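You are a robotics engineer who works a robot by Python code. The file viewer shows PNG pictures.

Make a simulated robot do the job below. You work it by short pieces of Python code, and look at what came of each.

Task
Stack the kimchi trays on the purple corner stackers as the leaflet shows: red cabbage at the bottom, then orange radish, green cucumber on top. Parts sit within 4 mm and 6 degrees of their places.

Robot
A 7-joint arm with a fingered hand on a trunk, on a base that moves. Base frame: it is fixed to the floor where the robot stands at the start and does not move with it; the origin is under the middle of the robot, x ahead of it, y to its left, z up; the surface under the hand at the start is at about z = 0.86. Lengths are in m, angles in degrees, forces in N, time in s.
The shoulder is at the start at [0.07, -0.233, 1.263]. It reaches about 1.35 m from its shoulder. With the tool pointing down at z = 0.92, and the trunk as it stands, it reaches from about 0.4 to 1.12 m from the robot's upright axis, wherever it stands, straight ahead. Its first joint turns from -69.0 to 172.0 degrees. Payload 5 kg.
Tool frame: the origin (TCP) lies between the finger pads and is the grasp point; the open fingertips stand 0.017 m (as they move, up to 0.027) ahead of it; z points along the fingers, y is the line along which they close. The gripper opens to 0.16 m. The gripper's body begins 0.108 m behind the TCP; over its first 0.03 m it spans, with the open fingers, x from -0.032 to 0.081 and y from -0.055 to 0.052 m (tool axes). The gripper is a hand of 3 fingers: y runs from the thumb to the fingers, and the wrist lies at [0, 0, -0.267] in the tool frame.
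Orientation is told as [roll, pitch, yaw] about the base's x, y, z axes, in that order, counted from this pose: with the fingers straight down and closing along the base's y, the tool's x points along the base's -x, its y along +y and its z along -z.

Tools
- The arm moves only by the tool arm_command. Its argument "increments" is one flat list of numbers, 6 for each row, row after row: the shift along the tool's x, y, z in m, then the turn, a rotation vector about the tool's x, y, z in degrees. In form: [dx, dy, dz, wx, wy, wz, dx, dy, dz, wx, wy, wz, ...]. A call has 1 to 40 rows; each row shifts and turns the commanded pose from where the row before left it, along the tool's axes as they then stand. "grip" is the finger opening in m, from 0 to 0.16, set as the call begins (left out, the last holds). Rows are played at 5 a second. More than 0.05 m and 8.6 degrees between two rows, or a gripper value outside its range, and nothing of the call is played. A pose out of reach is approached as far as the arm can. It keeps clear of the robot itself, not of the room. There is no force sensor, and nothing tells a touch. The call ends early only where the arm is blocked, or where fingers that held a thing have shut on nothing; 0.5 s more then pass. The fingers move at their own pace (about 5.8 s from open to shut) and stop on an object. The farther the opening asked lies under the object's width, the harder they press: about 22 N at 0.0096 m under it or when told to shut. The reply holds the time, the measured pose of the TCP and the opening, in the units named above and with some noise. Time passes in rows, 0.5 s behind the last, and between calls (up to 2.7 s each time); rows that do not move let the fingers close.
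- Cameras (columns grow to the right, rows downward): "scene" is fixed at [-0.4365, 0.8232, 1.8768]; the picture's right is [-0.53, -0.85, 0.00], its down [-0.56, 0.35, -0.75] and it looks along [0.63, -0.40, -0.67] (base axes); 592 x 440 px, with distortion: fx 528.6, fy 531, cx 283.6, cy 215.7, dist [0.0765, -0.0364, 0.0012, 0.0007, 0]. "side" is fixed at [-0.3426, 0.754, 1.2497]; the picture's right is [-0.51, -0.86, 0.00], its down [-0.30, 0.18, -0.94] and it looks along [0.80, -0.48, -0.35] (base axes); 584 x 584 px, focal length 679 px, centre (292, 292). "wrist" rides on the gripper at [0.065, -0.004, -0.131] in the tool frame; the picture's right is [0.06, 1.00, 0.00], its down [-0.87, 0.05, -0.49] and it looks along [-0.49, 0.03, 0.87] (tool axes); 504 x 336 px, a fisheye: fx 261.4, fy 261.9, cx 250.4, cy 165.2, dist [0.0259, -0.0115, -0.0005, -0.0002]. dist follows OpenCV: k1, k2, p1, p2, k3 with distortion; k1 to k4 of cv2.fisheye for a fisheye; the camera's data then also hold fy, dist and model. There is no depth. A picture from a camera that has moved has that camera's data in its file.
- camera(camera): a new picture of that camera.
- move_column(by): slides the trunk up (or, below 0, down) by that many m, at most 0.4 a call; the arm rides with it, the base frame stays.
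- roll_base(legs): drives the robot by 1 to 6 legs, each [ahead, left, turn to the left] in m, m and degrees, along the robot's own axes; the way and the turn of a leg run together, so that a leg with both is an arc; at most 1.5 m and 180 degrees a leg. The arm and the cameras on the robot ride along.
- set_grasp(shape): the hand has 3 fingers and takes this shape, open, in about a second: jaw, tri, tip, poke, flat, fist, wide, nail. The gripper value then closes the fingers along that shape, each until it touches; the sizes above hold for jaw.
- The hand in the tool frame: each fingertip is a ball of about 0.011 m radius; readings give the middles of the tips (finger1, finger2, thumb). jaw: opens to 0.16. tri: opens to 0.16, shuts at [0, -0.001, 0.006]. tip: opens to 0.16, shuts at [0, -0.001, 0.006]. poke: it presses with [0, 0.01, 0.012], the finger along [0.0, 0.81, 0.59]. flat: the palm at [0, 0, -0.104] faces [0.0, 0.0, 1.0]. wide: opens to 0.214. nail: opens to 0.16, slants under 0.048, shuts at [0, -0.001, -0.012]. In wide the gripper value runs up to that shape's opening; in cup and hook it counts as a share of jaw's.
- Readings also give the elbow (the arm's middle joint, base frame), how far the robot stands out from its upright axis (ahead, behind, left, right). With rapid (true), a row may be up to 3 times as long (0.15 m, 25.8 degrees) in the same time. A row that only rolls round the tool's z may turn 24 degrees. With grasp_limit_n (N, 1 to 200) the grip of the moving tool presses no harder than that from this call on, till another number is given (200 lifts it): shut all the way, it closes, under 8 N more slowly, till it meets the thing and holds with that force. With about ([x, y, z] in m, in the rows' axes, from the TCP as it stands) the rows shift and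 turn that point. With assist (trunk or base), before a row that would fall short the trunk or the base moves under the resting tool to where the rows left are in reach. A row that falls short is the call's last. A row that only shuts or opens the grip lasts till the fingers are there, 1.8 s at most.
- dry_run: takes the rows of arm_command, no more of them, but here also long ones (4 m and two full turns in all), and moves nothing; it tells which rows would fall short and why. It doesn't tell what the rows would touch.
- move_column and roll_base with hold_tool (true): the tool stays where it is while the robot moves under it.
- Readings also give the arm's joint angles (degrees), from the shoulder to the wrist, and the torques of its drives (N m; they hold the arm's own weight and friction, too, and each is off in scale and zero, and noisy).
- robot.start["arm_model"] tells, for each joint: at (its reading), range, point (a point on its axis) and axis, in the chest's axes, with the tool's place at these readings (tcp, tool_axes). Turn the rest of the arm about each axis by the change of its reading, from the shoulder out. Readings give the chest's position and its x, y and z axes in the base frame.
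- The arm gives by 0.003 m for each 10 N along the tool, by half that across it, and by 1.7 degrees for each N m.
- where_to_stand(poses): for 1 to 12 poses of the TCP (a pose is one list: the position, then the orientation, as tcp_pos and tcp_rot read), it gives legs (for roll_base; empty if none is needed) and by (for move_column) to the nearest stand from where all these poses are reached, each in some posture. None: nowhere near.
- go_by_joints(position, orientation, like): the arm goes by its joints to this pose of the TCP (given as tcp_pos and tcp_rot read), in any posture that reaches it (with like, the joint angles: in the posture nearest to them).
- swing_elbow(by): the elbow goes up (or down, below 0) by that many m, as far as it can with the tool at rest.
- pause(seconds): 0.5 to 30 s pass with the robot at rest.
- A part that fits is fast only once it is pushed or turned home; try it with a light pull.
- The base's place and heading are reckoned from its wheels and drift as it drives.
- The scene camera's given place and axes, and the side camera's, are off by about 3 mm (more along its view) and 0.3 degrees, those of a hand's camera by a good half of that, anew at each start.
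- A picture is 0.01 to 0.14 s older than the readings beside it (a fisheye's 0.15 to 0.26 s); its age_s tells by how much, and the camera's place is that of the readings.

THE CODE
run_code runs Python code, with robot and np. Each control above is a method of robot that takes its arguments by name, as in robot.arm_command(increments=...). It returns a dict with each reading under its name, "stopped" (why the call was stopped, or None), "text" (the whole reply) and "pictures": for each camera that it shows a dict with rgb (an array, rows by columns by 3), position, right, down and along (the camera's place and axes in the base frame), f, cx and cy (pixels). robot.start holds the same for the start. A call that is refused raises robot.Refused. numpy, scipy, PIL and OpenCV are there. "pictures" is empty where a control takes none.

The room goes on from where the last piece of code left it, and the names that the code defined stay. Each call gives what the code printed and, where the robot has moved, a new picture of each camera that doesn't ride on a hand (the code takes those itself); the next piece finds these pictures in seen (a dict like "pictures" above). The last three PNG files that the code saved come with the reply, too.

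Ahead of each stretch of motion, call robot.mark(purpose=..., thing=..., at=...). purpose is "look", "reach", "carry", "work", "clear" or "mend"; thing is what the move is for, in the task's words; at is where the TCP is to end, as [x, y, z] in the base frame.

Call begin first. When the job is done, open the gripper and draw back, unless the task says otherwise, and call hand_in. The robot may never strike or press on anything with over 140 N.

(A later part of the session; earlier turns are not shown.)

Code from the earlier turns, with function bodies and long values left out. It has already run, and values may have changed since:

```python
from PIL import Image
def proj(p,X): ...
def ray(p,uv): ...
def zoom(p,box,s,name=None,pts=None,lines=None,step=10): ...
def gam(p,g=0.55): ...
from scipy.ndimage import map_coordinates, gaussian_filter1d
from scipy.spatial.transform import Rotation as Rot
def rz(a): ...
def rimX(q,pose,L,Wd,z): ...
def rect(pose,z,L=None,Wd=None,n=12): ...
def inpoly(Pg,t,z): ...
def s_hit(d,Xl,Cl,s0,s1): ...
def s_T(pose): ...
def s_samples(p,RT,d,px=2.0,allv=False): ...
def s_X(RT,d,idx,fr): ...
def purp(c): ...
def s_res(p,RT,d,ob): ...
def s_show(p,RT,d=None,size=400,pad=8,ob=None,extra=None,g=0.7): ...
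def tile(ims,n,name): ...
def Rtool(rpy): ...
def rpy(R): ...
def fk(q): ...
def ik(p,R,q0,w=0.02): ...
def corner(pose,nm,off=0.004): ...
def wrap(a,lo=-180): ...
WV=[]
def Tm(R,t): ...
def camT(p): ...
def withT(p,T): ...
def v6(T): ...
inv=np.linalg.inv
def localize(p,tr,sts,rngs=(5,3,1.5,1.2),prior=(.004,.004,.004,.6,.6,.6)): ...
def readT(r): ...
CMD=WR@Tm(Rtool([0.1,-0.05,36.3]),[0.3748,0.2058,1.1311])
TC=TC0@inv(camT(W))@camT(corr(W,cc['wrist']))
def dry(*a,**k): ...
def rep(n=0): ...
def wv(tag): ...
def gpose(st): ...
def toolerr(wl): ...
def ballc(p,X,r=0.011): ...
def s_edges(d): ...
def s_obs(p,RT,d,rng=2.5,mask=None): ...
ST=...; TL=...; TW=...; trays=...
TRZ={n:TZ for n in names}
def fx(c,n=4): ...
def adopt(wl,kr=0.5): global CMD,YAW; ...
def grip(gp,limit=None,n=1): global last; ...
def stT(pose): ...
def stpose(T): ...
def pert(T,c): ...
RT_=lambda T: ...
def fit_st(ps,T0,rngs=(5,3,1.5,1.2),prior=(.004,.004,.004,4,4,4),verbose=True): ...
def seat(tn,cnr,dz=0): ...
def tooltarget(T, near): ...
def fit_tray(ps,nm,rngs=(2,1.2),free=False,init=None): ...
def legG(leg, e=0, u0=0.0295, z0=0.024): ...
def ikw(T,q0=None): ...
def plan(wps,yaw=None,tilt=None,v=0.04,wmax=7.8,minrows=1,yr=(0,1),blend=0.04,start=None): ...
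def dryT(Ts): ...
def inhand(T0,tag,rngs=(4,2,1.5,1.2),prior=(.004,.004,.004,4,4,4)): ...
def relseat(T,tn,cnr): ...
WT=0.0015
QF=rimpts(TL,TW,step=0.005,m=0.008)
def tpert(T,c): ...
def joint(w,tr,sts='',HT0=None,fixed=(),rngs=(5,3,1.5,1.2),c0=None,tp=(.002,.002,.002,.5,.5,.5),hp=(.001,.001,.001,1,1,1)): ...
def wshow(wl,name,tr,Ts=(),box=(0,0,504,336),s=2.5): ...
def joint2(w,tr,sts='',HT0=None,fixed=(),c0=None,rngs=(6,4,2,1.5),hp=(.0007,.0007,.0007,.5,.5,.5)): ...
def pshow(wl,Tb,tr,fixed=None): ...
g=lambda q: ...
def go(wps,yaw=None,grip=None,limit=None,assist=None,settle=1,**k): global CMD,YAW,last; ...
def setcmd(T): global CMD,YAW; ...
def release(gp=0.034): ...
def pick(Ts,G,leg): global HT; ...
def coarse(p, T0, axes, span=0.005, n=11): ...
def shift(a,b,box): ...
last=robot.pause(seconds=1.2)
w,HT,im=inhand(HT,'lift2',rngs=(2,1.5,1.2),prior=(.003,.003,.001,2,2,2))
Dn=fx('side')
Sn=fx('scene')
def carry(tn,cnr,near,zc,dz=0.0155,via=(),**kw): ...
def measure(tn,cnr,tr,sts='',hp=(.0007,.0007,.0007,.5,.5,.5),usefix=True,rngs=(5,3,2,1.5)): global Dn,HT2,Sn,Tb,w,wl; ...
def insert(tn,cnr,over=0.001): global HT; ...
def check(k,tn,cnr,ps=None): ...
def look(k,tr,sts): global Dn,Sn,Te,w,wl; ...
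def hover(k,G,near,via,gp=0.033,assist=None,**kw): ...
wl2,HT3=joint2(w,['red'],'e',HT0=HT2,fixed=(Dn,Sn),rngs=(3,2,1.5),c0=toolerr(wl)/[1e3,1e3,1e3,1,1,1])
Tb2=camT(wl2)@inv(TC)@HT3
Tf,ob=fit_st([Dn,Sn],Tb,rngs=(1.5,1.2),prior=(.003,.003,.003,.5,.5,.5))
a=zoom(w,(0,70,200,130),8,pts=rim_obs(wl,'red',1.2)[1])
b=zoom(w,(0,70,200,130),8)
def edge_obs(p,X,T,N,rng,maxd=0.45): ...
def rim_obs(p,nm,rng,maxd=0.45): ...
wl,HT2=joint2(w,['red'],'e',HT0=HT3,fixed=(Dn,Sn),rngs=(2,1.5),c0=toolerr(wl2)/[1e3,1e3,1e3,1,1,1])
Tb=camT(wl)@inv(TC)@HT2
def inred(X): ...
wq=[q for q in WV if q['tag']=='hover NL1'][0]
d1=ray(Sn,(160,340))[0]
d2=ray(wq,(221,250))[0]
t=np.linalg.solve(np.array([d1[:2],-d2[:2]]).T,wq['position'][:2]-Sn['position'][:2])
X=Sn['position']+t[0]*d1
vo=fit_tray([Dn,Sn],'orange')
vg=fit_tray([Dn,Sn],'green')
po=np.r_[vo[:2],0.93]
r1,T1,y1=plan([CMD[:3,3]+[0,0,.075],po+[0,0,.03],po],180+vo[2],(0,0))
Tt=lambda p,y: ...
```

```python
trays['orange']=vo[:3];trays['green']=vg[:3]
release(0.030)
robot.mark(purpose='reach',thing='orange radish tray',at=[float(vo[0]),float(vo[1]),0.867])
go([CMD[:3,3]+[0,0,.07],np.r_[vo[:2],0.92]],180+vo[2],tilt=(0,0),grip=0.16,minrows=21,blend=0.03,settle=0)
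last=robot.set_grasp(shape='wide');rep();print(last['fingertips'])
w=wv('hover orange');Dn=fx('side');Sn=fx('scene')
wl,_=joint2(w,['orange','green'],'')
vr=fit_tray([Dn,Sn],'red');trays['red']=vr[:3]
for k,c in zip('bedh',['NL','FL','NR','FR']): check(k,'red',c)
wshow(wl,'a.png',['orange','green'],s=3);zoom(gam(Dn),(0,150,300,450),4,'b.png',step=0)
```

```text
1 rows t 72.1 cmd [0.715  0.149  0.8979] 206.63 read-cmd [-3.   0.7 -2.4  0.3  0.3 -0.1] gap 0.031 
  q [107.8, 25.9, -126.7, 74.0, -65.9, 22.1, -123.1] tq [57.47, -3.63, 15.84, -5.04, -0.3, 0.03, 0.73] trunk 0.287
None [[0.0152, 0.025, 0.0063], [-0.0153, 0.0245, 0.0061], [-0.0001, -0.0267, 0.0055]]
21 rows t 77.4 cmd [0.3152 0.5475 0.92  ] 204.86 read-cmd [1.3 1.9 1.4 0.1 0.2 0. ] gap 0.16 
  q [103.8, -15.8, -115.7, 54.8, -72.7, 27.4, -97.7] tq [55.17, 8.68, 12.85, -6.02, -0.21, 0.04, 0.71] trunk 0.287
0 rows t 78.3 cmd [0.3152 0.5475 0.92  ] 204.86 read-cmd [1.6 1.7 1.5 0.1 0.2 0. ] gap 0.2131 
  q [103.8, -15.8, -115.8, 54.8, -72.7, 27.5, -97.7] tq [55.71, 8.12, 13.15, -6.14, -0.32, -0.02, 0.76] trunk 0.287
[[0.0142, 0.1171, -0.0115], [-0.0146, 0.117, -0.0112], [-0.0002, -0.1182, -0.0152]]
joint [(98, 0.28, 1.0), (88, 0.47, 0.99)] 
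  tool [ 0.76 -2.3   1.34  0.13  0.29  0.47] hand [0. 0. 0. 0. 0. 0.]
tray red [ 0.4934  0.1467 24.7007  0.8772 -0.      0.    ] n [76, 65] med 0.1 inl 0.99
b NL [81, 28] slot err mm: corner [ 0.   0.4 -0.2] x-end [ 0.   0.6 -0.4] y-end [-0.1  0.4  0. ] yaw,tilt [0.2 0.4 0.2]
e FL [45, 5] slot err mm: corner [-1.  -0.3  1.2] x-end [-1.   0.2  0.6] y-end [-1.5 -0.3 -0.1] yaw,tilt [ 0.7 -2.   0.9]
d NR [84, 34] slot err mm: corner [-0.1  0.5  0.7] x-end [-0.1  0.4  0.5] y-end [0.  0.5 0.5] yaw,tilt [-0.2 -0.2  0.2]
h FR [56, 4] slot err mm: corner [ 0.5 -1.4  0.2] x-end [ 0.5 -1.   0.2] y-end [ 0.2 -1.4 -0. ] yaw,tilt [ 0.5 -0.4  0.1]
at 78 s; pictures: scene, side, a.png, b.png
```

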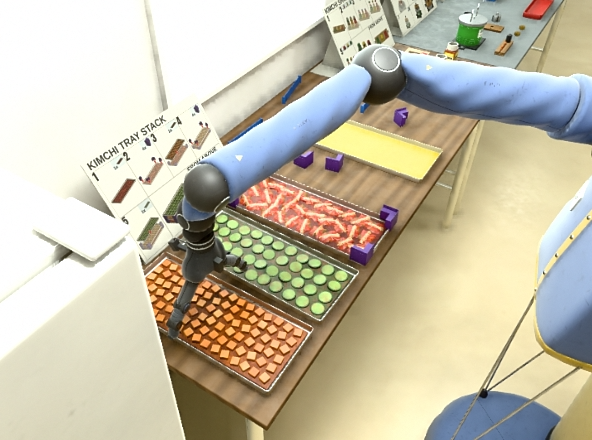

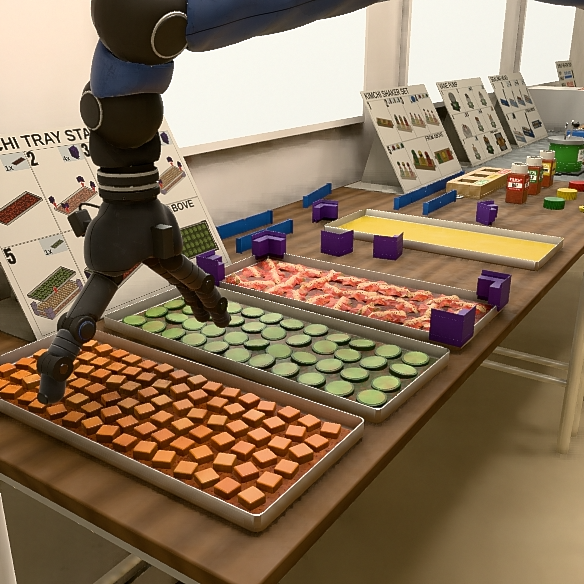

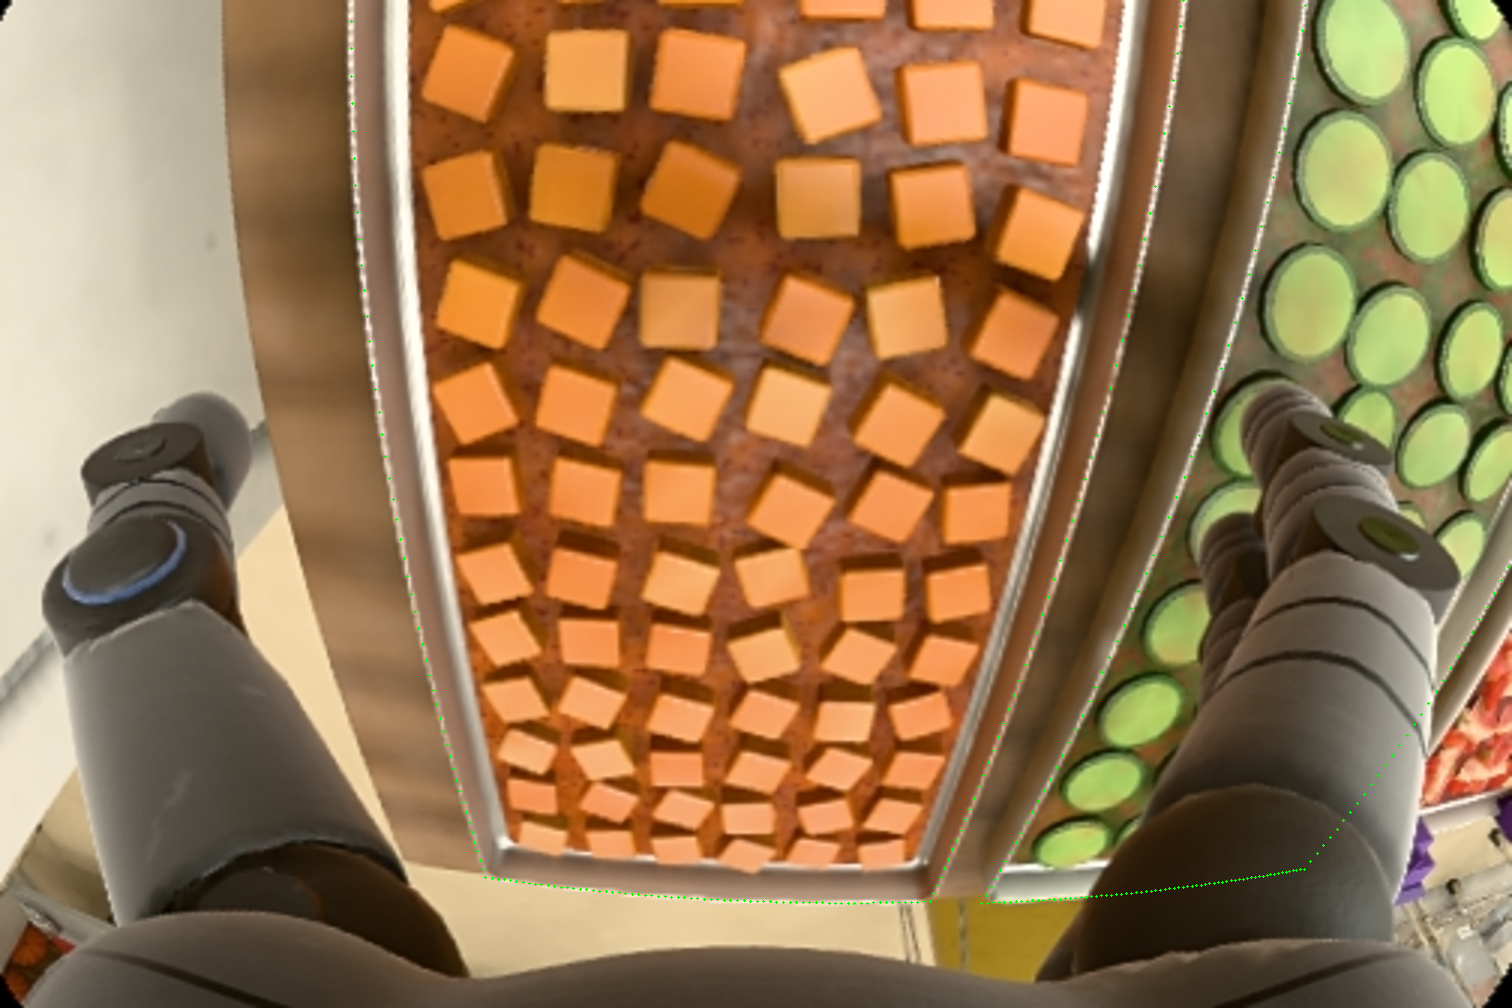

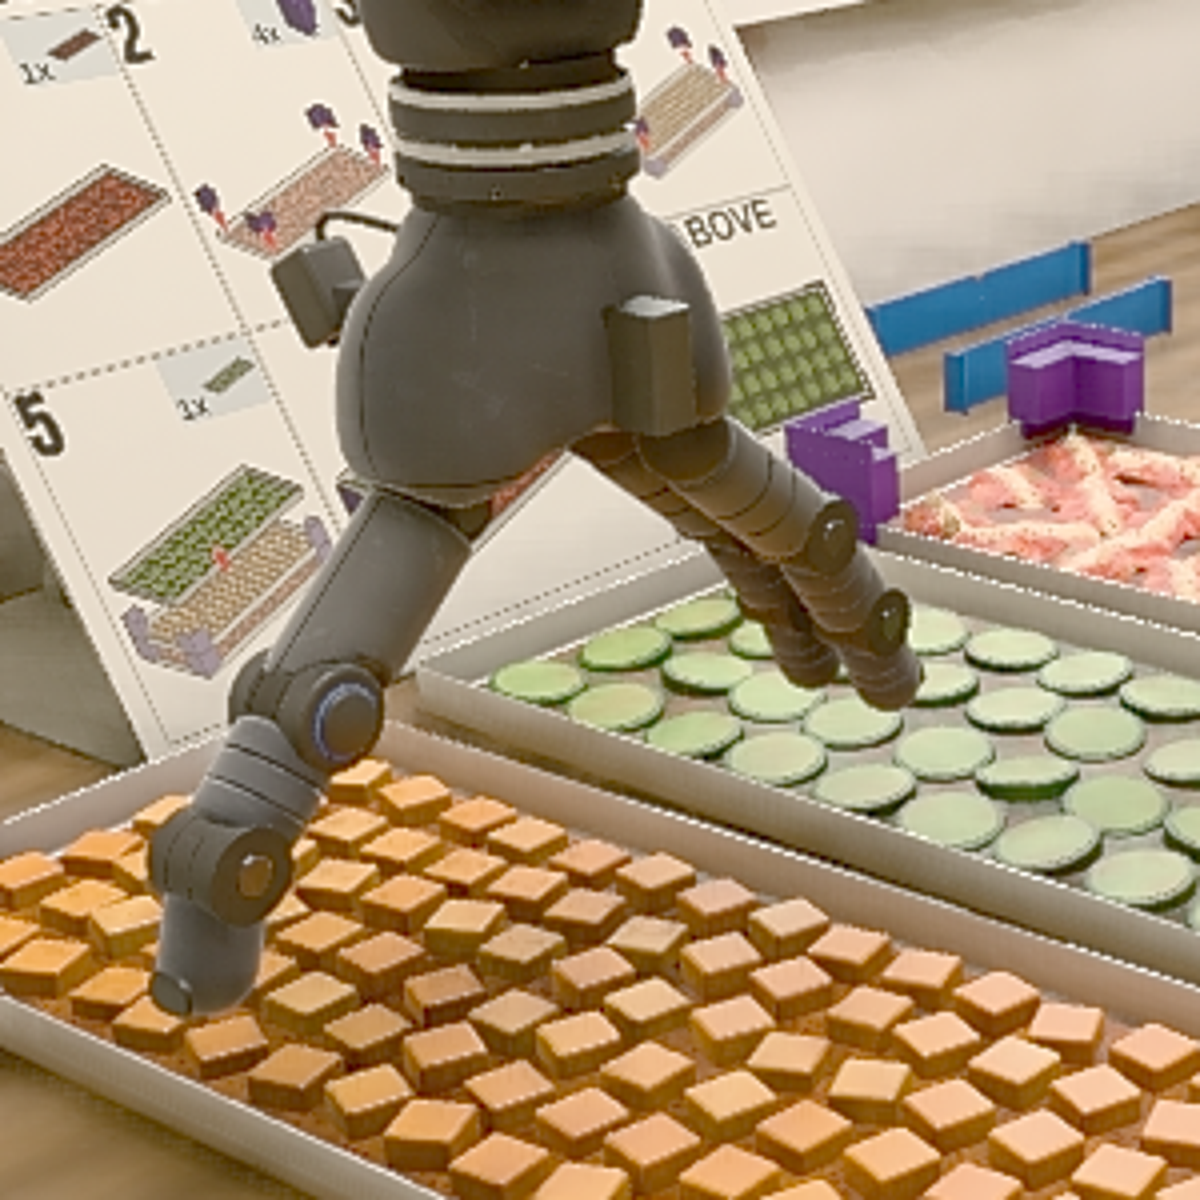

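```python
adopt(wl,0.7)
po=trays['orange']
go([np.r_[po[:2],0.90],np.r_[po[:2],0.869]],180+po[2],tilt=(0,0),grip=0.198,v=0.011,yr=(0,.4),blend=0.008,settle=2)
print(last['fingertips'])
w=wv('down orange');Dn=fx('side');Sn=fx('scene')
wl,_=joint2(w,['orange','green'],'',rngs=(3,2,1.5))
wshow(wl,'a.png',['orange','green'],s=2.5);zoom(gam(Dn),(0,250,300,480),4,'b.png',step=0)
```

```text
adopt [ 0.76 -2.3   1.34  0.13  0.29  0.47]
9 rows t 80.3 cmd [0.3152 0.5475 0.869 ] 204.86 read-cmd [-2.   3.7 -1.4  0.   0.1 -0.3] gap 0.198 
  q [100.1, -16.6, -117.3, 53.2, -70.6, 25.5, -97.1] tq [55.49, 5.92, 12.96, -5.6, -0.25, 0.06, 0.72] trunk 0.287
[[0.0148, 0.1088, -0.0061], [-0.0144, 0.1092, -0.0054], [0.0004, -0.1109, -0.0081]]
joint [(95, 0.25, 1.0), (28, 0.25, 1.0)] 
  tool [-0.98  1.1  -0.27  0.01  0.15 -0.14] hand [0. 0. 0. 0. 0. 0.]
at 80 s; pictures: scene, side, a.png, b.png
```

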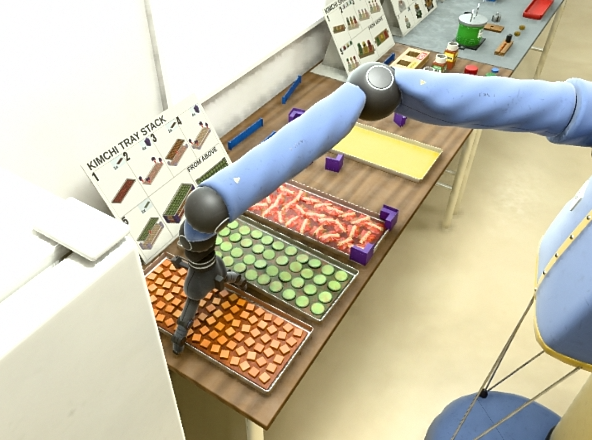

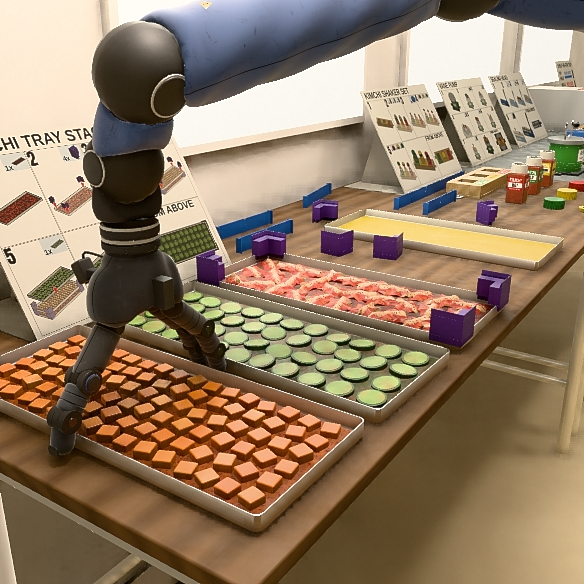

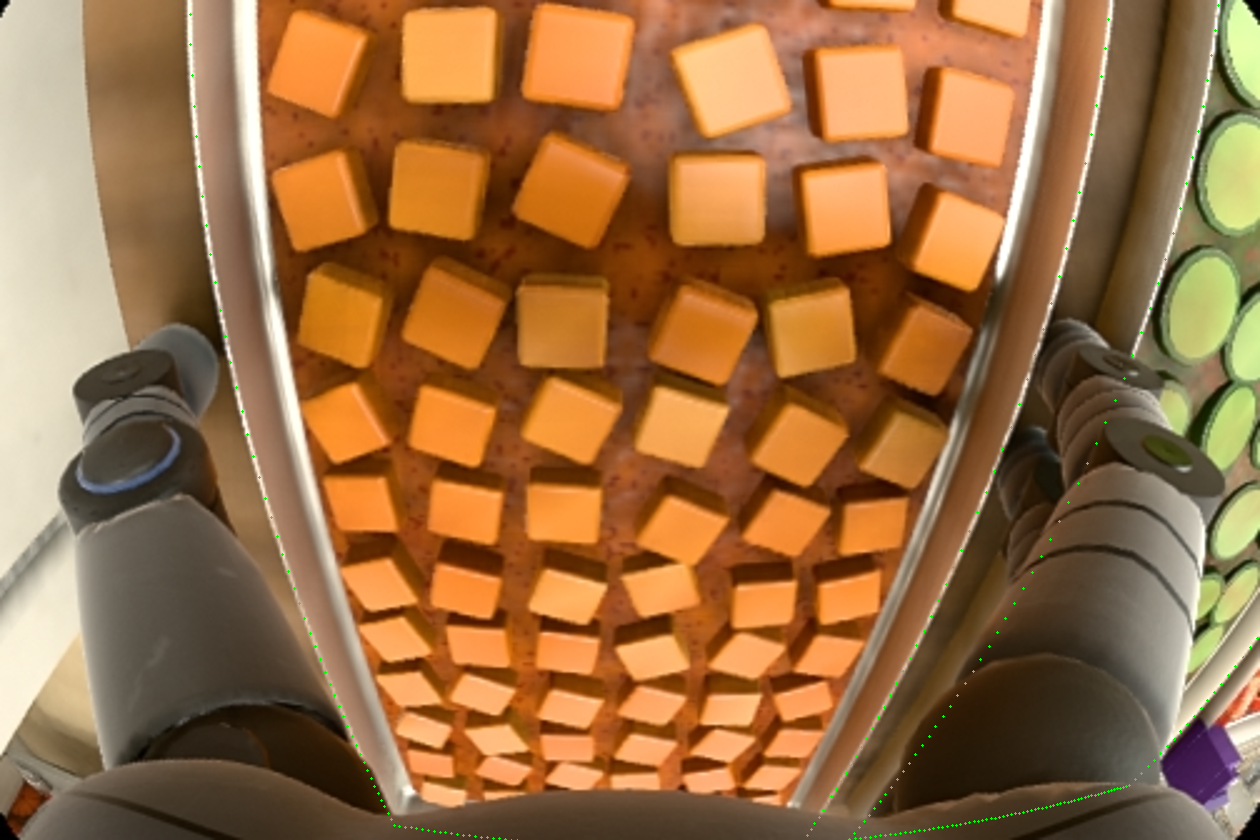

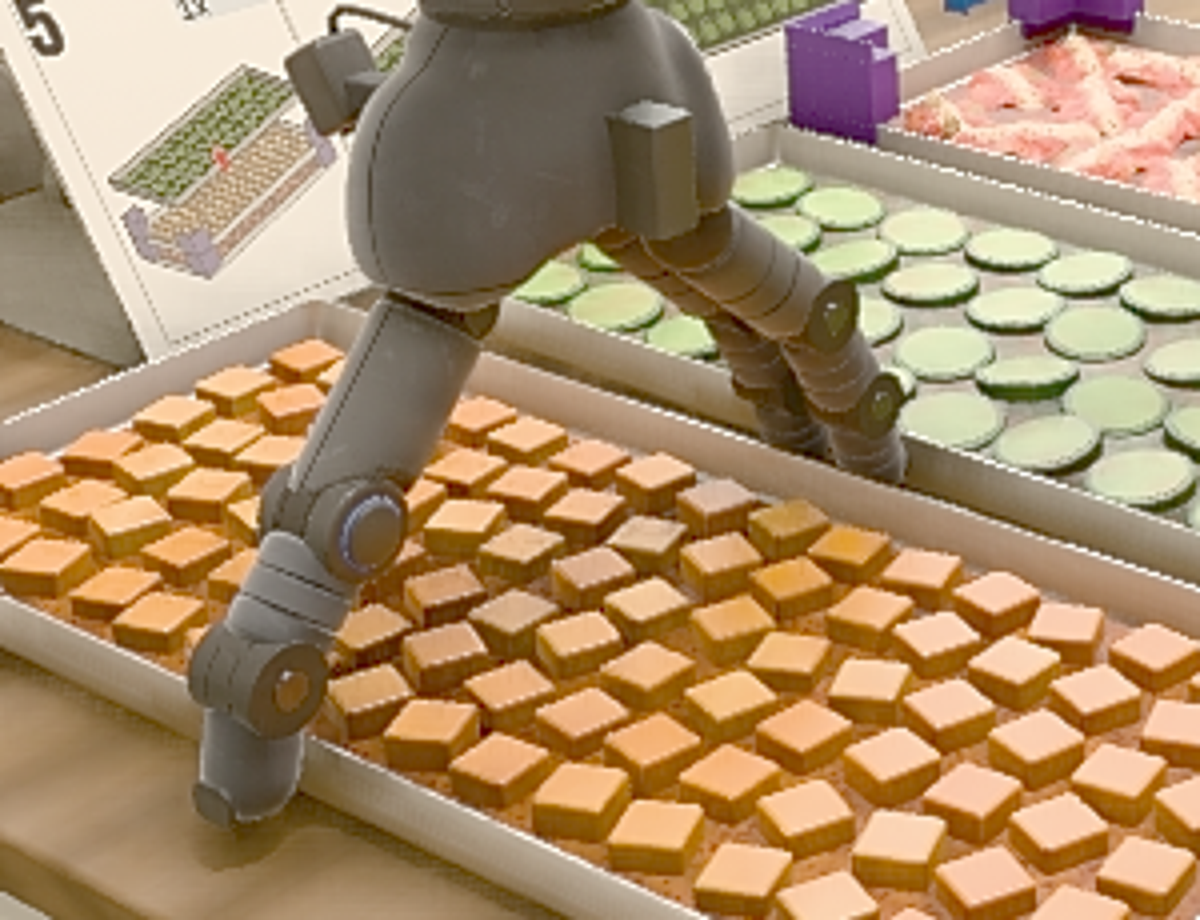

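```python
adopt(wl,0.7)
pg=np.r_[po[:2],0.8672]+CMD[:3,1]*0.0008
go([pg],180+po[2],tilt=(0,0),grip=0.176,limit=22,minrows=1,settle=5);print(last['fingertips'])
tq0=last['joint torques']
Dn=fx('side');Sn=fx('scene');v0=fit_tray([Dn,Sn],'orange',free=True)
robot.mark(purpose='carry',thing='orange radish tray',at=[float(trays['red'][0]),float(trays['red'][1]),0.915])
go([CMD[:3,3]+[0,0,0.010]],minrows=4,settle=3);print(last['fingertips'])
w=wv('lift orange');Dn=fx('side');Sn=fx('scene')
v1=fit_tray([Dn,Sn],'orange',free=True,init=v0+[0,0,0,.007,0,0],rngs=(4,3,2,1.2))
def trayT(v): return Tm(Rot.from_rotvec(rz(v[2])@np.radians([v[4],v[5],0])).as_matrix()@rz(v[2]),[v[0],v[1],v[3]])
def tpts(v,n=40,dz=0):
    T=trayT(v);return rect([0,0,0],dz,n=n)@T[:3,:3].T+T[:3,3]
zoom(gam(Dn),(0,250,400,560),3.5,'b.png',step=0,pts=proj(Dn,tpts(v1)));zoom(w,(0,0,504,336),2.5,'a.png',step=0,pts=proj(w,tpts(v1)))
```

```text
adopt [-0.98  1.1  -0.27  0.01  0.15 -0.14]
6 rows t 81.6 cmd [0.3155 0.5468 0.8672] 204.86 read-cmd [-0.8  3.1  1.7 -0.   0.1 -0.3] gap 0.191 
  q [100.2, -16.5, -117.3, 53.4, -70.6, 25.4, -97.0] tq [54.45, 6.07, 12.47, -5.23, -0.04, -0.21, 0.73] trunk 0.287
[[0.0152, 0.1061, -0.0029], [-0.0156, 0.1049, -0.003], [0.0, -0.1042, -0.0034]]
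tray orange [ 0.3148  0.5478 24.8415  0.8775  0.0168  0.0324] n [75, 66] med 0.1 inl 0.99
7 rows t 83.1 cmd [0.3155 0.5468 0.8772] 204.86 read-cmd [-1.1  3.5 -2.3  0.   0.1 -0.3] gap 0.1887 
  q [100.7, -16.1, -116.9, 54.1, -70.8, 25.4, -96.8] tq [62.24, 6.4, 15.53, -6.47, -0.72, 0.49, 0.75] trunk 0.287
[[0.0148, 0.1033, -0.0022], [-0.0157, 0.1024, -0.002], [0.0004, -0.1039, -0.0036]]
tray orange [ 0.3149  0.5481 24.8453  0.8777  0.0231  0.0447] n [75, 62] med 0.1 inl 1.0
at 83 s; pictures: scene, side, b.png, a.png
```

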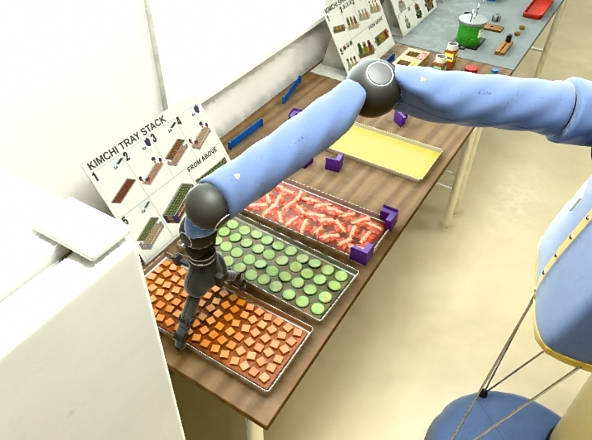

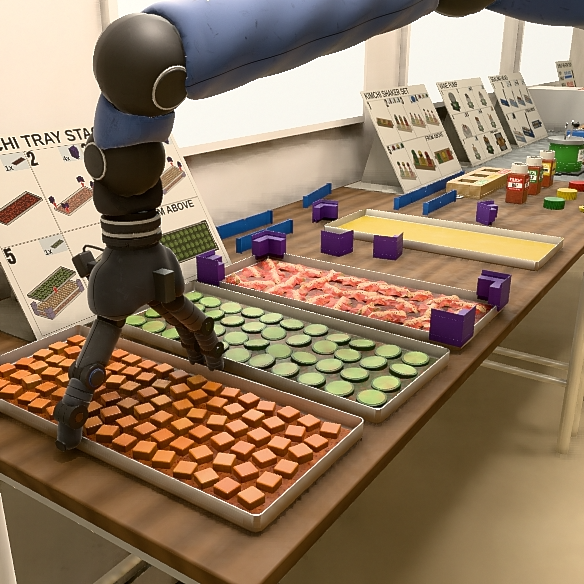

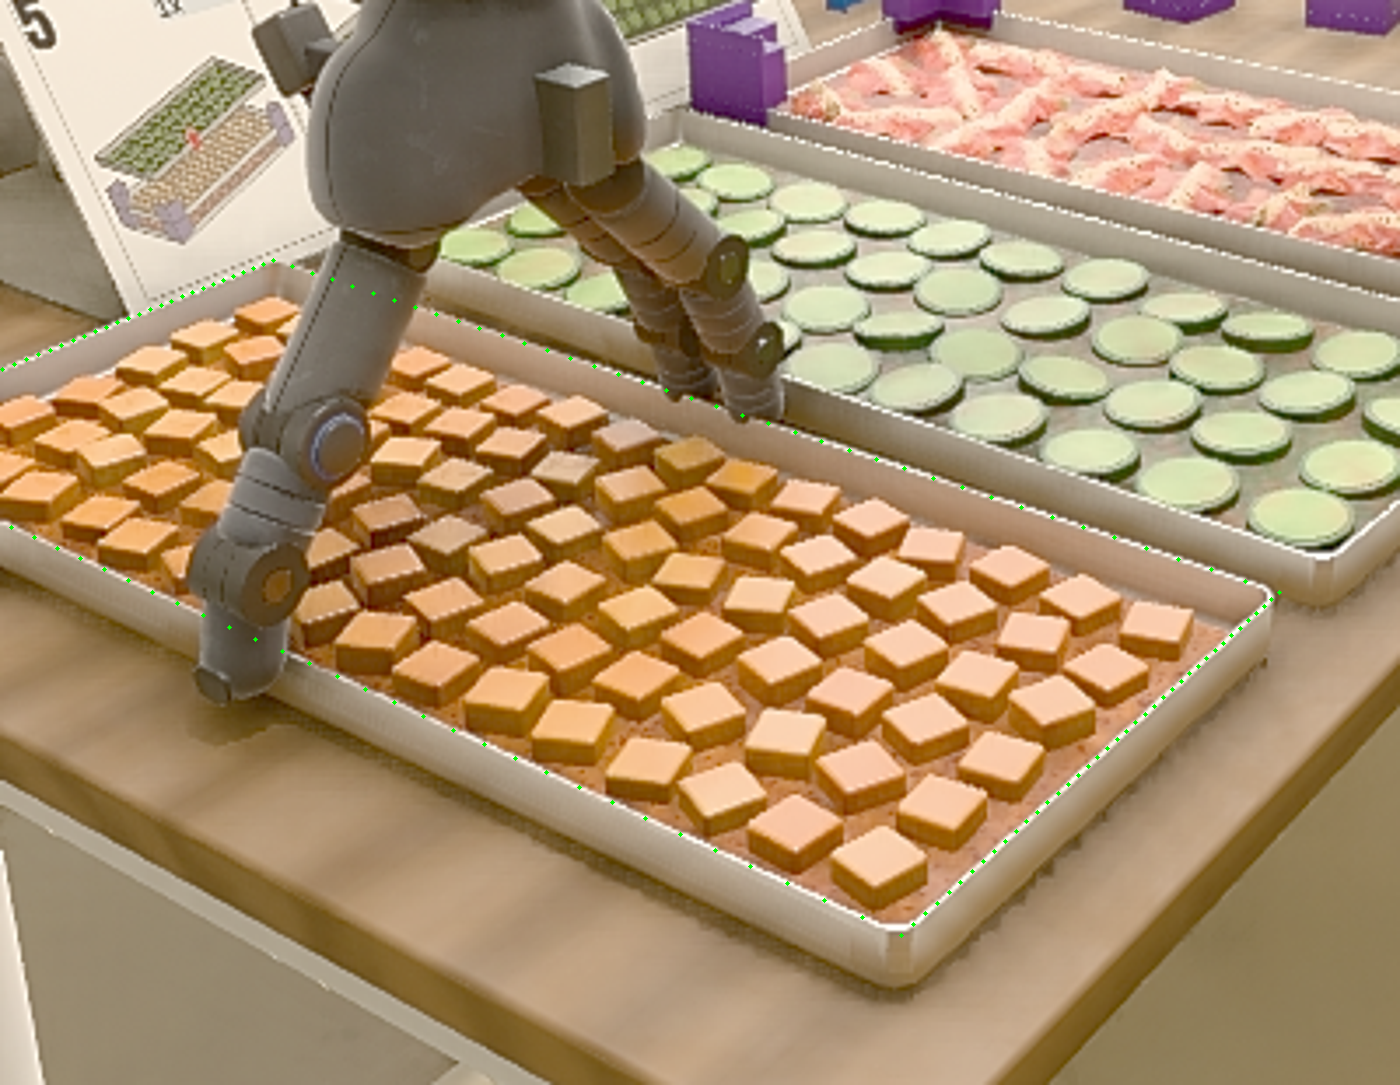

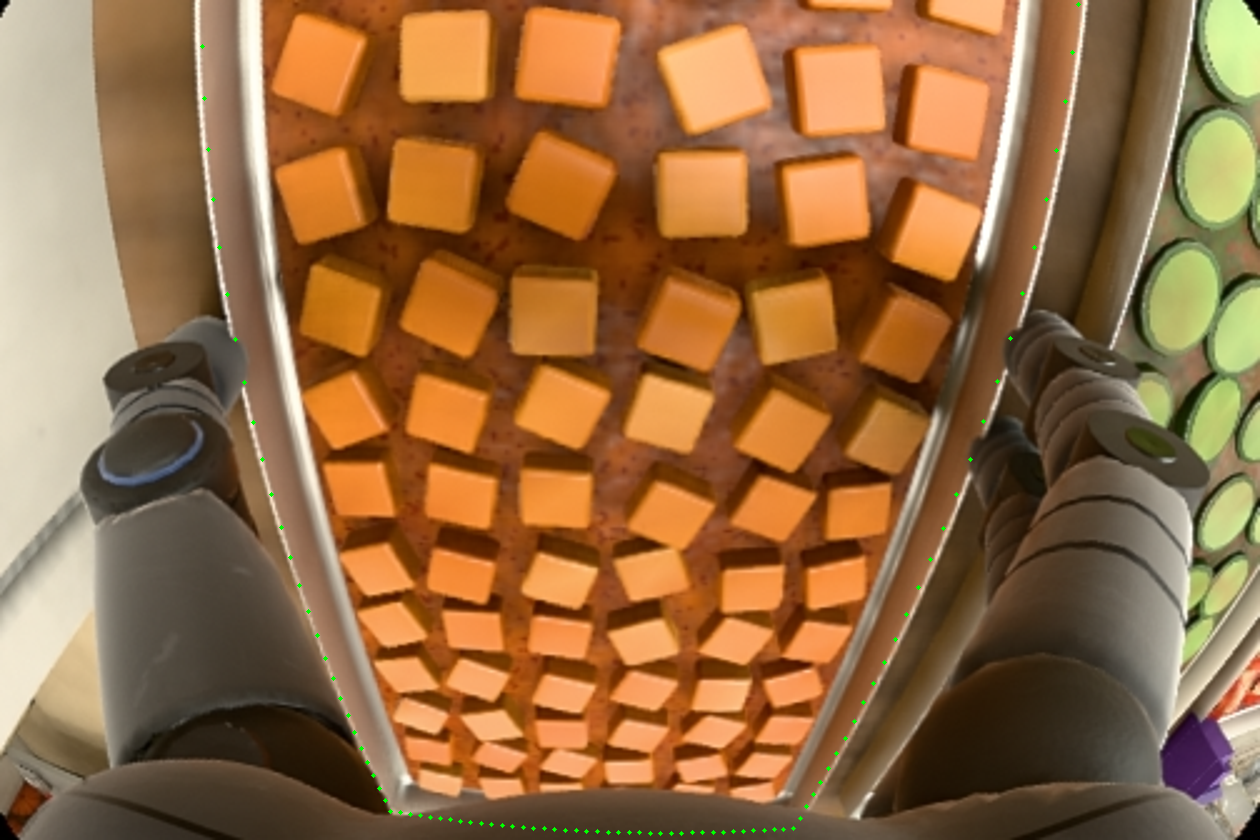

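```python
robot.mark(purpose='mend',thing='orange radish tray',at=pg.tolist())
grip(0.197)
go([pg-[0,0,0.0005]],minrows=3,settle=0)
grip(0.170,200)
for _ in range(2):
    last=robot.pause(seconds=0.8);rep();print(last['fingertips'])
w=wv('grip orange');Dn=fx('side');Sn=fx('scene');v0=fit_tray([Dn,Sn],'orange',free=True);trays['orange']=v0[:3]
wl,_=joint2(w,['orange','green'],'',rngs=(3,2,1.5))
zoom(gam(Dn),(20,310,260,470),5,'b.png',step=0);zoom(w,(0,0,504,336),2.5,'a.png',step=0)
```

```text
1 rows t 84.2 cmd [0.3155 0.5468 0.8772] 204.86 read-cmd [-0.5  3.2  0.6  0.   0.1 -0.3] gap 0.194 
  q [100.8, -16.2, -116.9, 53.9, -70.9, 25.6, -97.0] tq [56.37, 7.11, 13.45, -5.16, -0.31, -0.04, 0.76] trunk 0.287
None [[0.0153, 0.1082, -0.0048], [-0.0161, 0.1082, -0.0046], [-0.0001, -0.1103, -0.0066]]
3 rows t 85.1 cmd [0.3155 0.5468 0.8667] 204.86 read-cmd [-1.2  1.4  0.7  0.   0.2 -0.3] gap 0.1949 
  q [100.1, -16.2, -117.2, 53.8, -70.5, 25.2, -96.9] tq [56.63, 6.57, 13.74, -4.93, -0.22, -0.06, 0.78] trunk 0.287
1 rows t 86.1 cmd [0.3155 0.5468 0.8667] 204.86 read-cmd [-0.8  2.9  0.9  0.   0.1 -0.3] gap 0.1895 
  q [100.2, -16.3, -117.2, 53.8, -70.5, 25.2, -96.9] tq [54.09, 6.31, 11.95, -4.96, -0.72, 0.12, 0.76] trunk 0.287
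None [[0.0154, 0.1041, -0.0028], [-0.0149, 0.1046, -0.0032], [0.0004, -0.1048, -0.0041]]
0 rows t 86.9 cmd [0.3155 0.5468 0.8667] 204.86 read-cmd [-0.8  2.8  0.9  0.1  0.2 -0.3] gap 0.1898 
  q [100.2, -16.2, -117.1, 53.9, -70.5, 25.1, -96.8] tq [54.16, 6.4, 12.33, -4.94, -0.63, -0.01, 0.75] trunk 0.287
[[0.0154, 0.1041, -0.0028], [-0.0149, 0.1046, -0.0032], [-0.0002, -0.1062, -0.0036]]
0 rows t 87.7 cmd [0.3155 0.5468 0.8667] 204.86 read-cmd [-0.8  2.8  0.9  0.1  0.2 -0.3] gap 0.1898 
  q [100.2, -16.2, -117.1, 53.9, -70.5, 25.1, -96.8] tq [54.23, 6.42, 12.11, -4.96, -0.64, 0.07, 0.72] trunk 0.287
[[0.0154, 0.1041, -0.0028], [-0.0149, 0.1046, -0.0032], [-0.0002, -0.1062, -0.0036]]
tray orange [ 0.3149  0.5481 24.8442  0.8776  0.0194  0.0418] n [76, 62] med 0.1 inl 0.99
joint [(71, 0.25, 1.0), (29, 0.55, 1.0)] 
  tool [-1.17 -0.29  1.49  0.04  0.02 -0.16] hand [0. 0. 0. 0. 0. 0.]
at 88 s; pictures: scene, side, b.png, a.png
```

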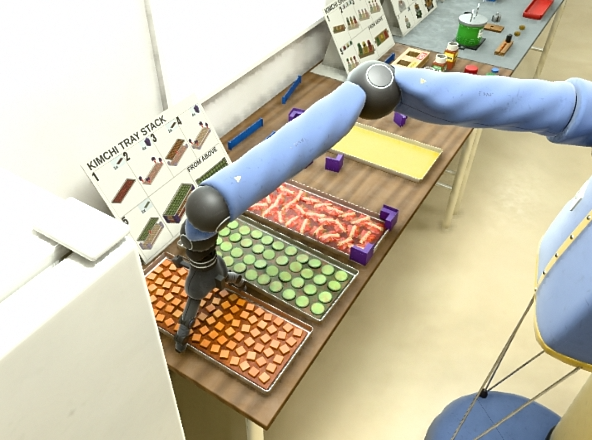

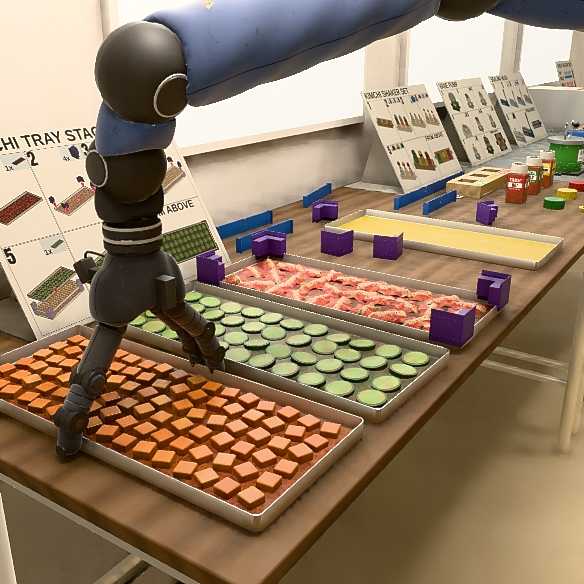

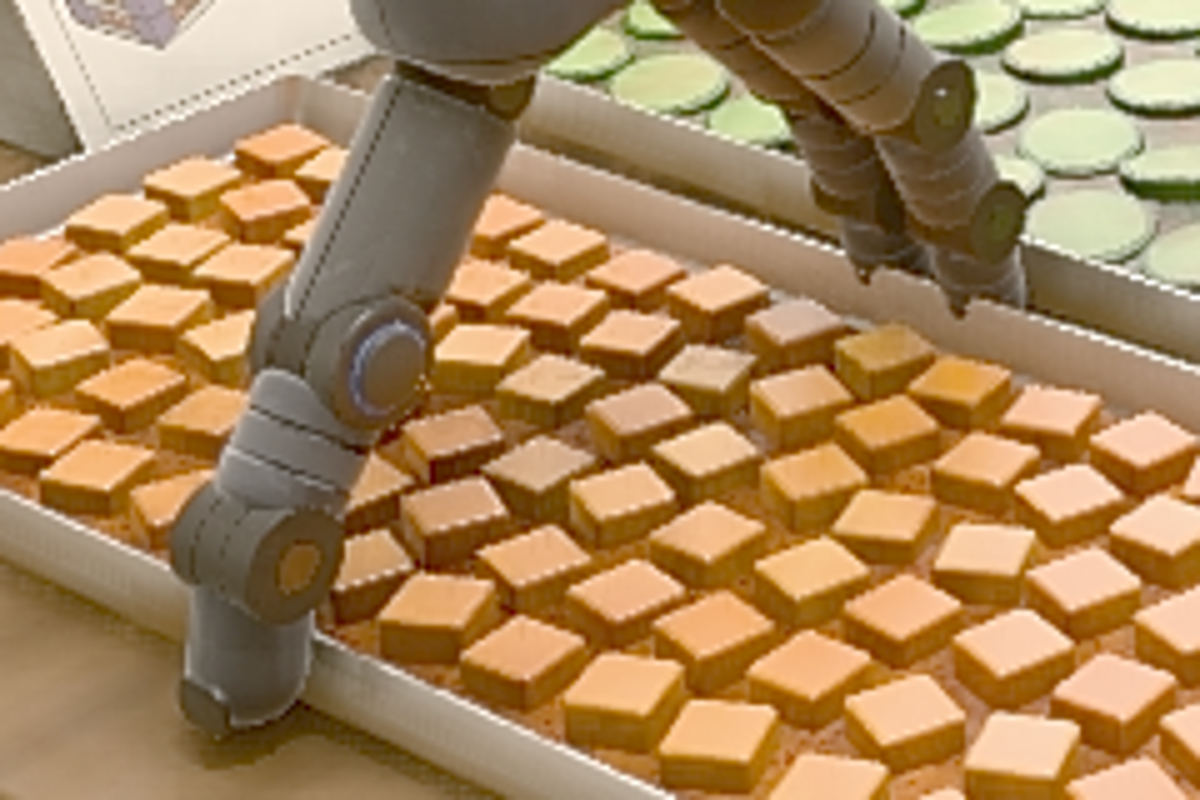

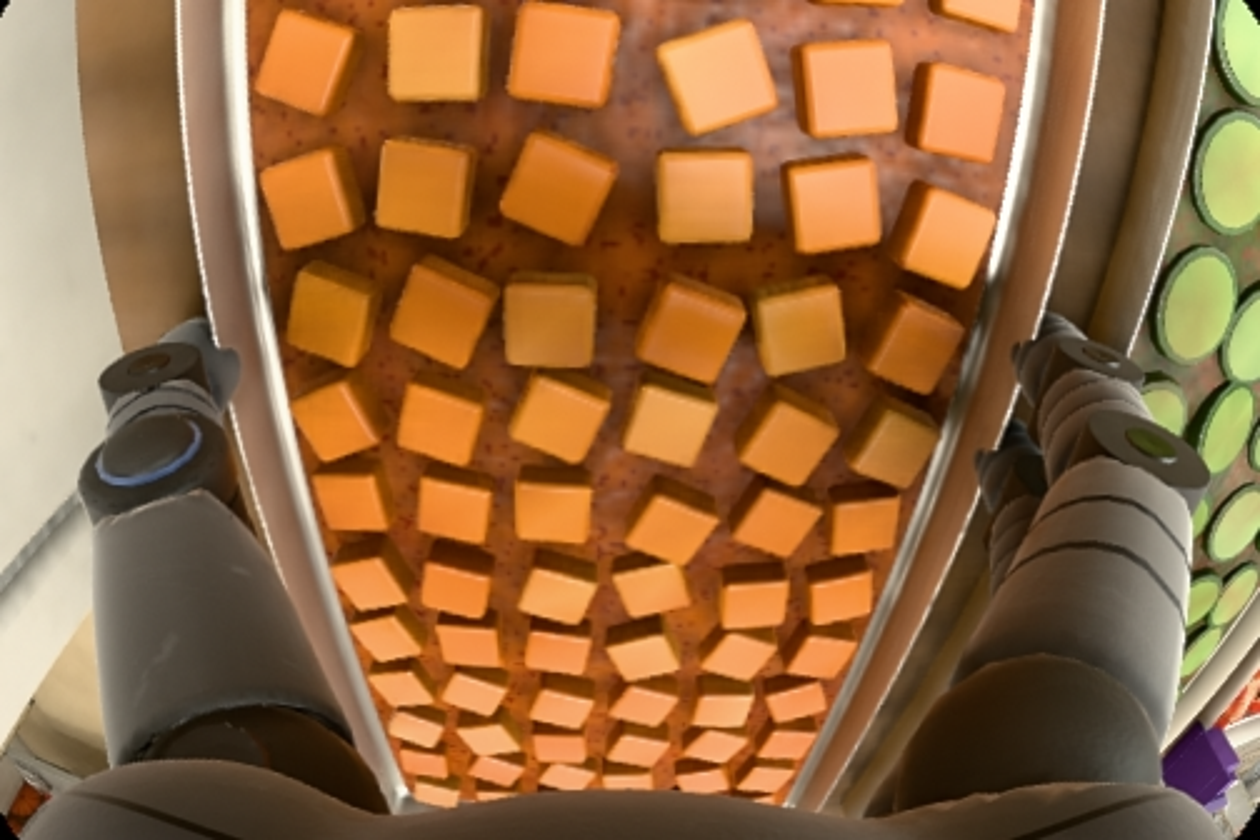

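```python
def jac(q):
    q=np.array(q,float);p0,R0_,_=fk(q);J=[]
    for i in range(7):
        d=q.copy();d[i]+=.01;p1,R1,_=fk(d);J.append(np.r_[(p1-p0),Rot.from_matrix(R1@R0_.T).as_rotvec()]/np.radians(.01))
    Rb=np.array(last['chest axes']).T;J=np.array(J);return np.c_[J[:,:3]@Rb.T,J[:,3:]@Rb.T]
print(jac(last['joint angles']))
robot.mark(purpose='carry',thing='orange radish tray',at=[float(trays['red'][0]),float(trays['red'][1]),0.915])
go([CMD[:3,3]+[0,0,0.006]],minrows=4,settle=2);print(last['fingertips'])
def trayview(nm,init,other,sts=''):
    global w,Dn,Sn,wl
    w=wv('tray '+nm);Dn=fx('side');Sn=fx('scene')
    v=fit_tray([Dn,Sn],nm,free=True,init=init,rngs=(4,3,2,1.2));trays[nm]=v[:3];TRZ[nm]=v[3]
    wl,_=joint2(w,[nm]+other,sts,rngs=(4,3,2,1.5));print('rim above tcp',round((v[3]-(camT(wl)@inv(TC))[2,3])*1e3,1))
    return v
v1=trayview('orange',v0,['green'])
zoom(gam(Dn),(20,310,260,470),5,'b.png',step=0)
```

```text
[[ 0.3096  0.2298  0.7768  0.5917 -0.8062  0.0027]
 [ 0.8325 -0.2526  0.0955  0.1439  0.1023 -0.9843]
 [-0.4532  0.2838  0.283   0.5967  0.7846  0.1688]
 [-0.4477 -0.2241 -0.2067 -0.4877  0.1876  0.8526]
 [-0.1064  0.3186  0.0007  0.8577  0.2856  0.4277]
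 [-0.2531 -0.0845 -0.0011 -0.3168  0.9485  0.0016]
 [ 0.0001 -0.0001  0.      0.0031  0.0026 -1.0001]]
6 rows t 89.0 cmd [0.3155 0.5468 0.8727] 204.86 read-cmd [ 0.4  2.4 -3.6  0.1  0.2 -0.3] gap 0.1889 
  q [100.3, -16.0, -117.0, 54.2, -70.5, 25.1, -96.7] tq [66.22, 7.63, 16.53, -8.29, -0.33, -0.13, 0.72] trunk 0.287
[[0.0145, 0.1043, -0.0018], [-0.0149, 0.1046, -0.0032], [-0.0006, -0.1048, -0.0024]]
tray orange [ 0.3152  0.5482 24.8534  0.8776  0.0119  0.0355] n [76, 64] med 0.09 inl 0.99
joint [(68, 0.24, 1.0), (28, 0.26, 1.0)] 
  tool [-0.64 -0.08 -3.28  0.15  0.18 -0.13] hand [0. 0. 0. 0. 0. 0.]
rim above tcp 8.2
at 89 s; pictures: scene, side, b.png
```

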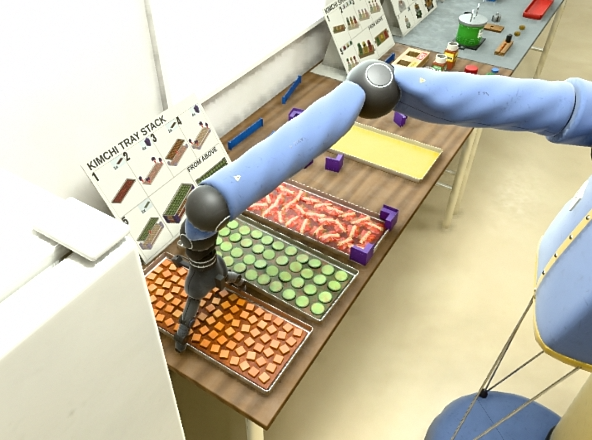

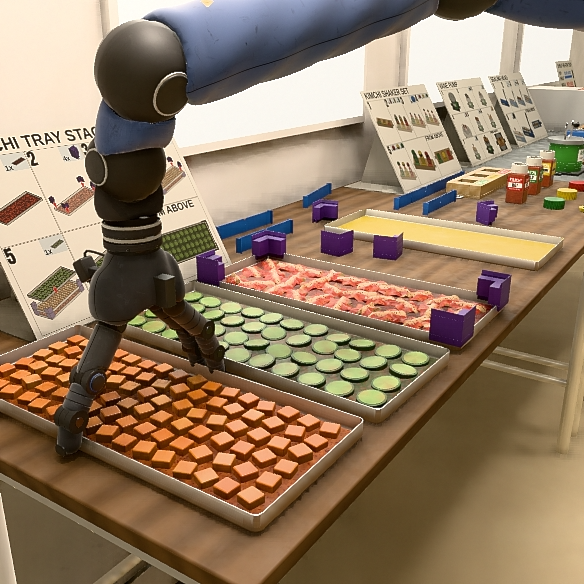

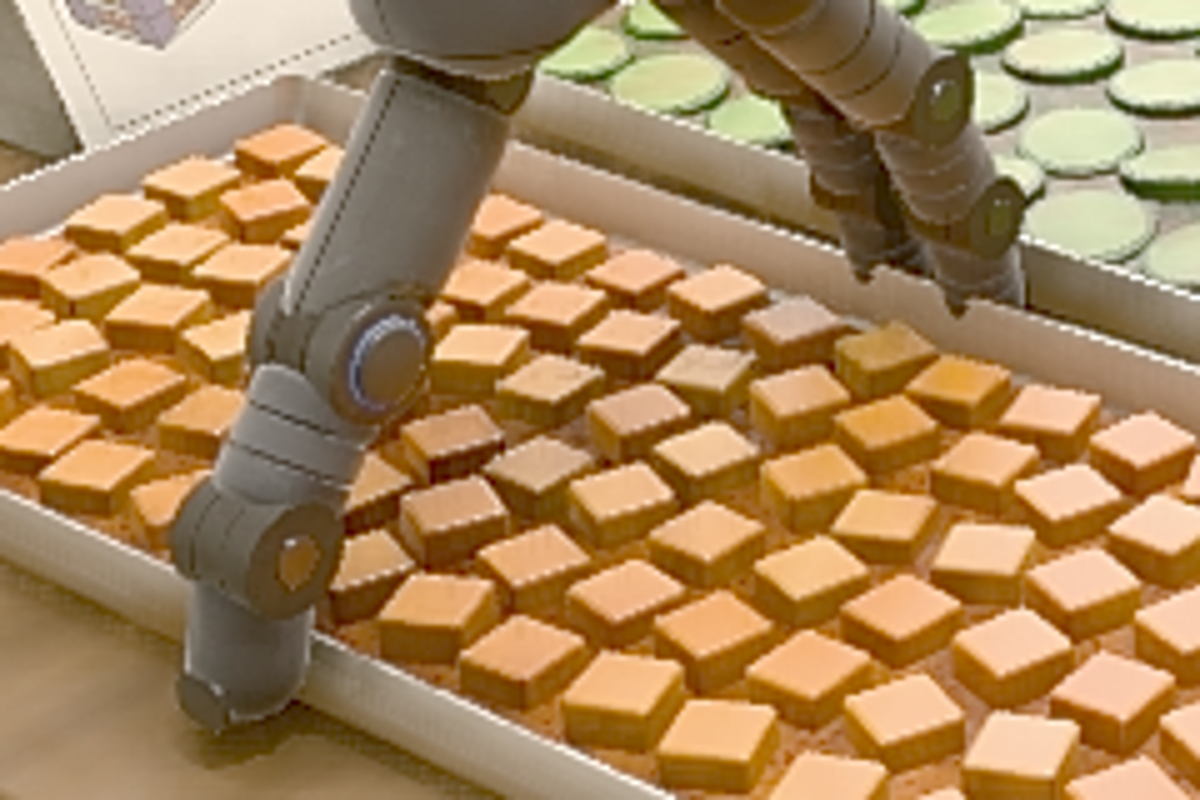

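```python
go([CMD[:3,3]+[0,0,0.004]],minrows=4,settle=2);print(last['fingertips'])
v1=trayview('orange',v1,['green'])
zoom(gam(Dn),(20,310,260,470),5,'b.png',step=0)
```

```text
6 rows t 90.3 cmd [0.3155 0.5468 0.8767] 204.86 read-cmd [-0.8  4.2 -1.5  0.   0.2 -0.3] gap 0.1874 
  q [100.6, -16.3, -117.0, 53.8, -70.8, 25.5, -97.0] tq [64.99, 8.41, 16.3, -8.12, 0.11, -0.38, 0.78] trunk 0.287
[[0.0153, 0.1032, -0.0024], [-0.0147, 0.1034, -0.0022], [0.0002, -0.1038, -0.003]]
tray orange [ 0.3155  0.5485 24.8419  0.8776 -0.0098  0.0337] n [77, 62] med 0.09 inl 0.99
joint [(93, 0.24, 0.99), (31, 0.26, 1.0)] 
  tool [-1.07  0.53 -2.31  0.05  0.16 -0.13] hand [0. 0. 0. 0. 0. 0.]
rim above tcp 3.2
at 90 s; pictures: scene, side, b.png
```

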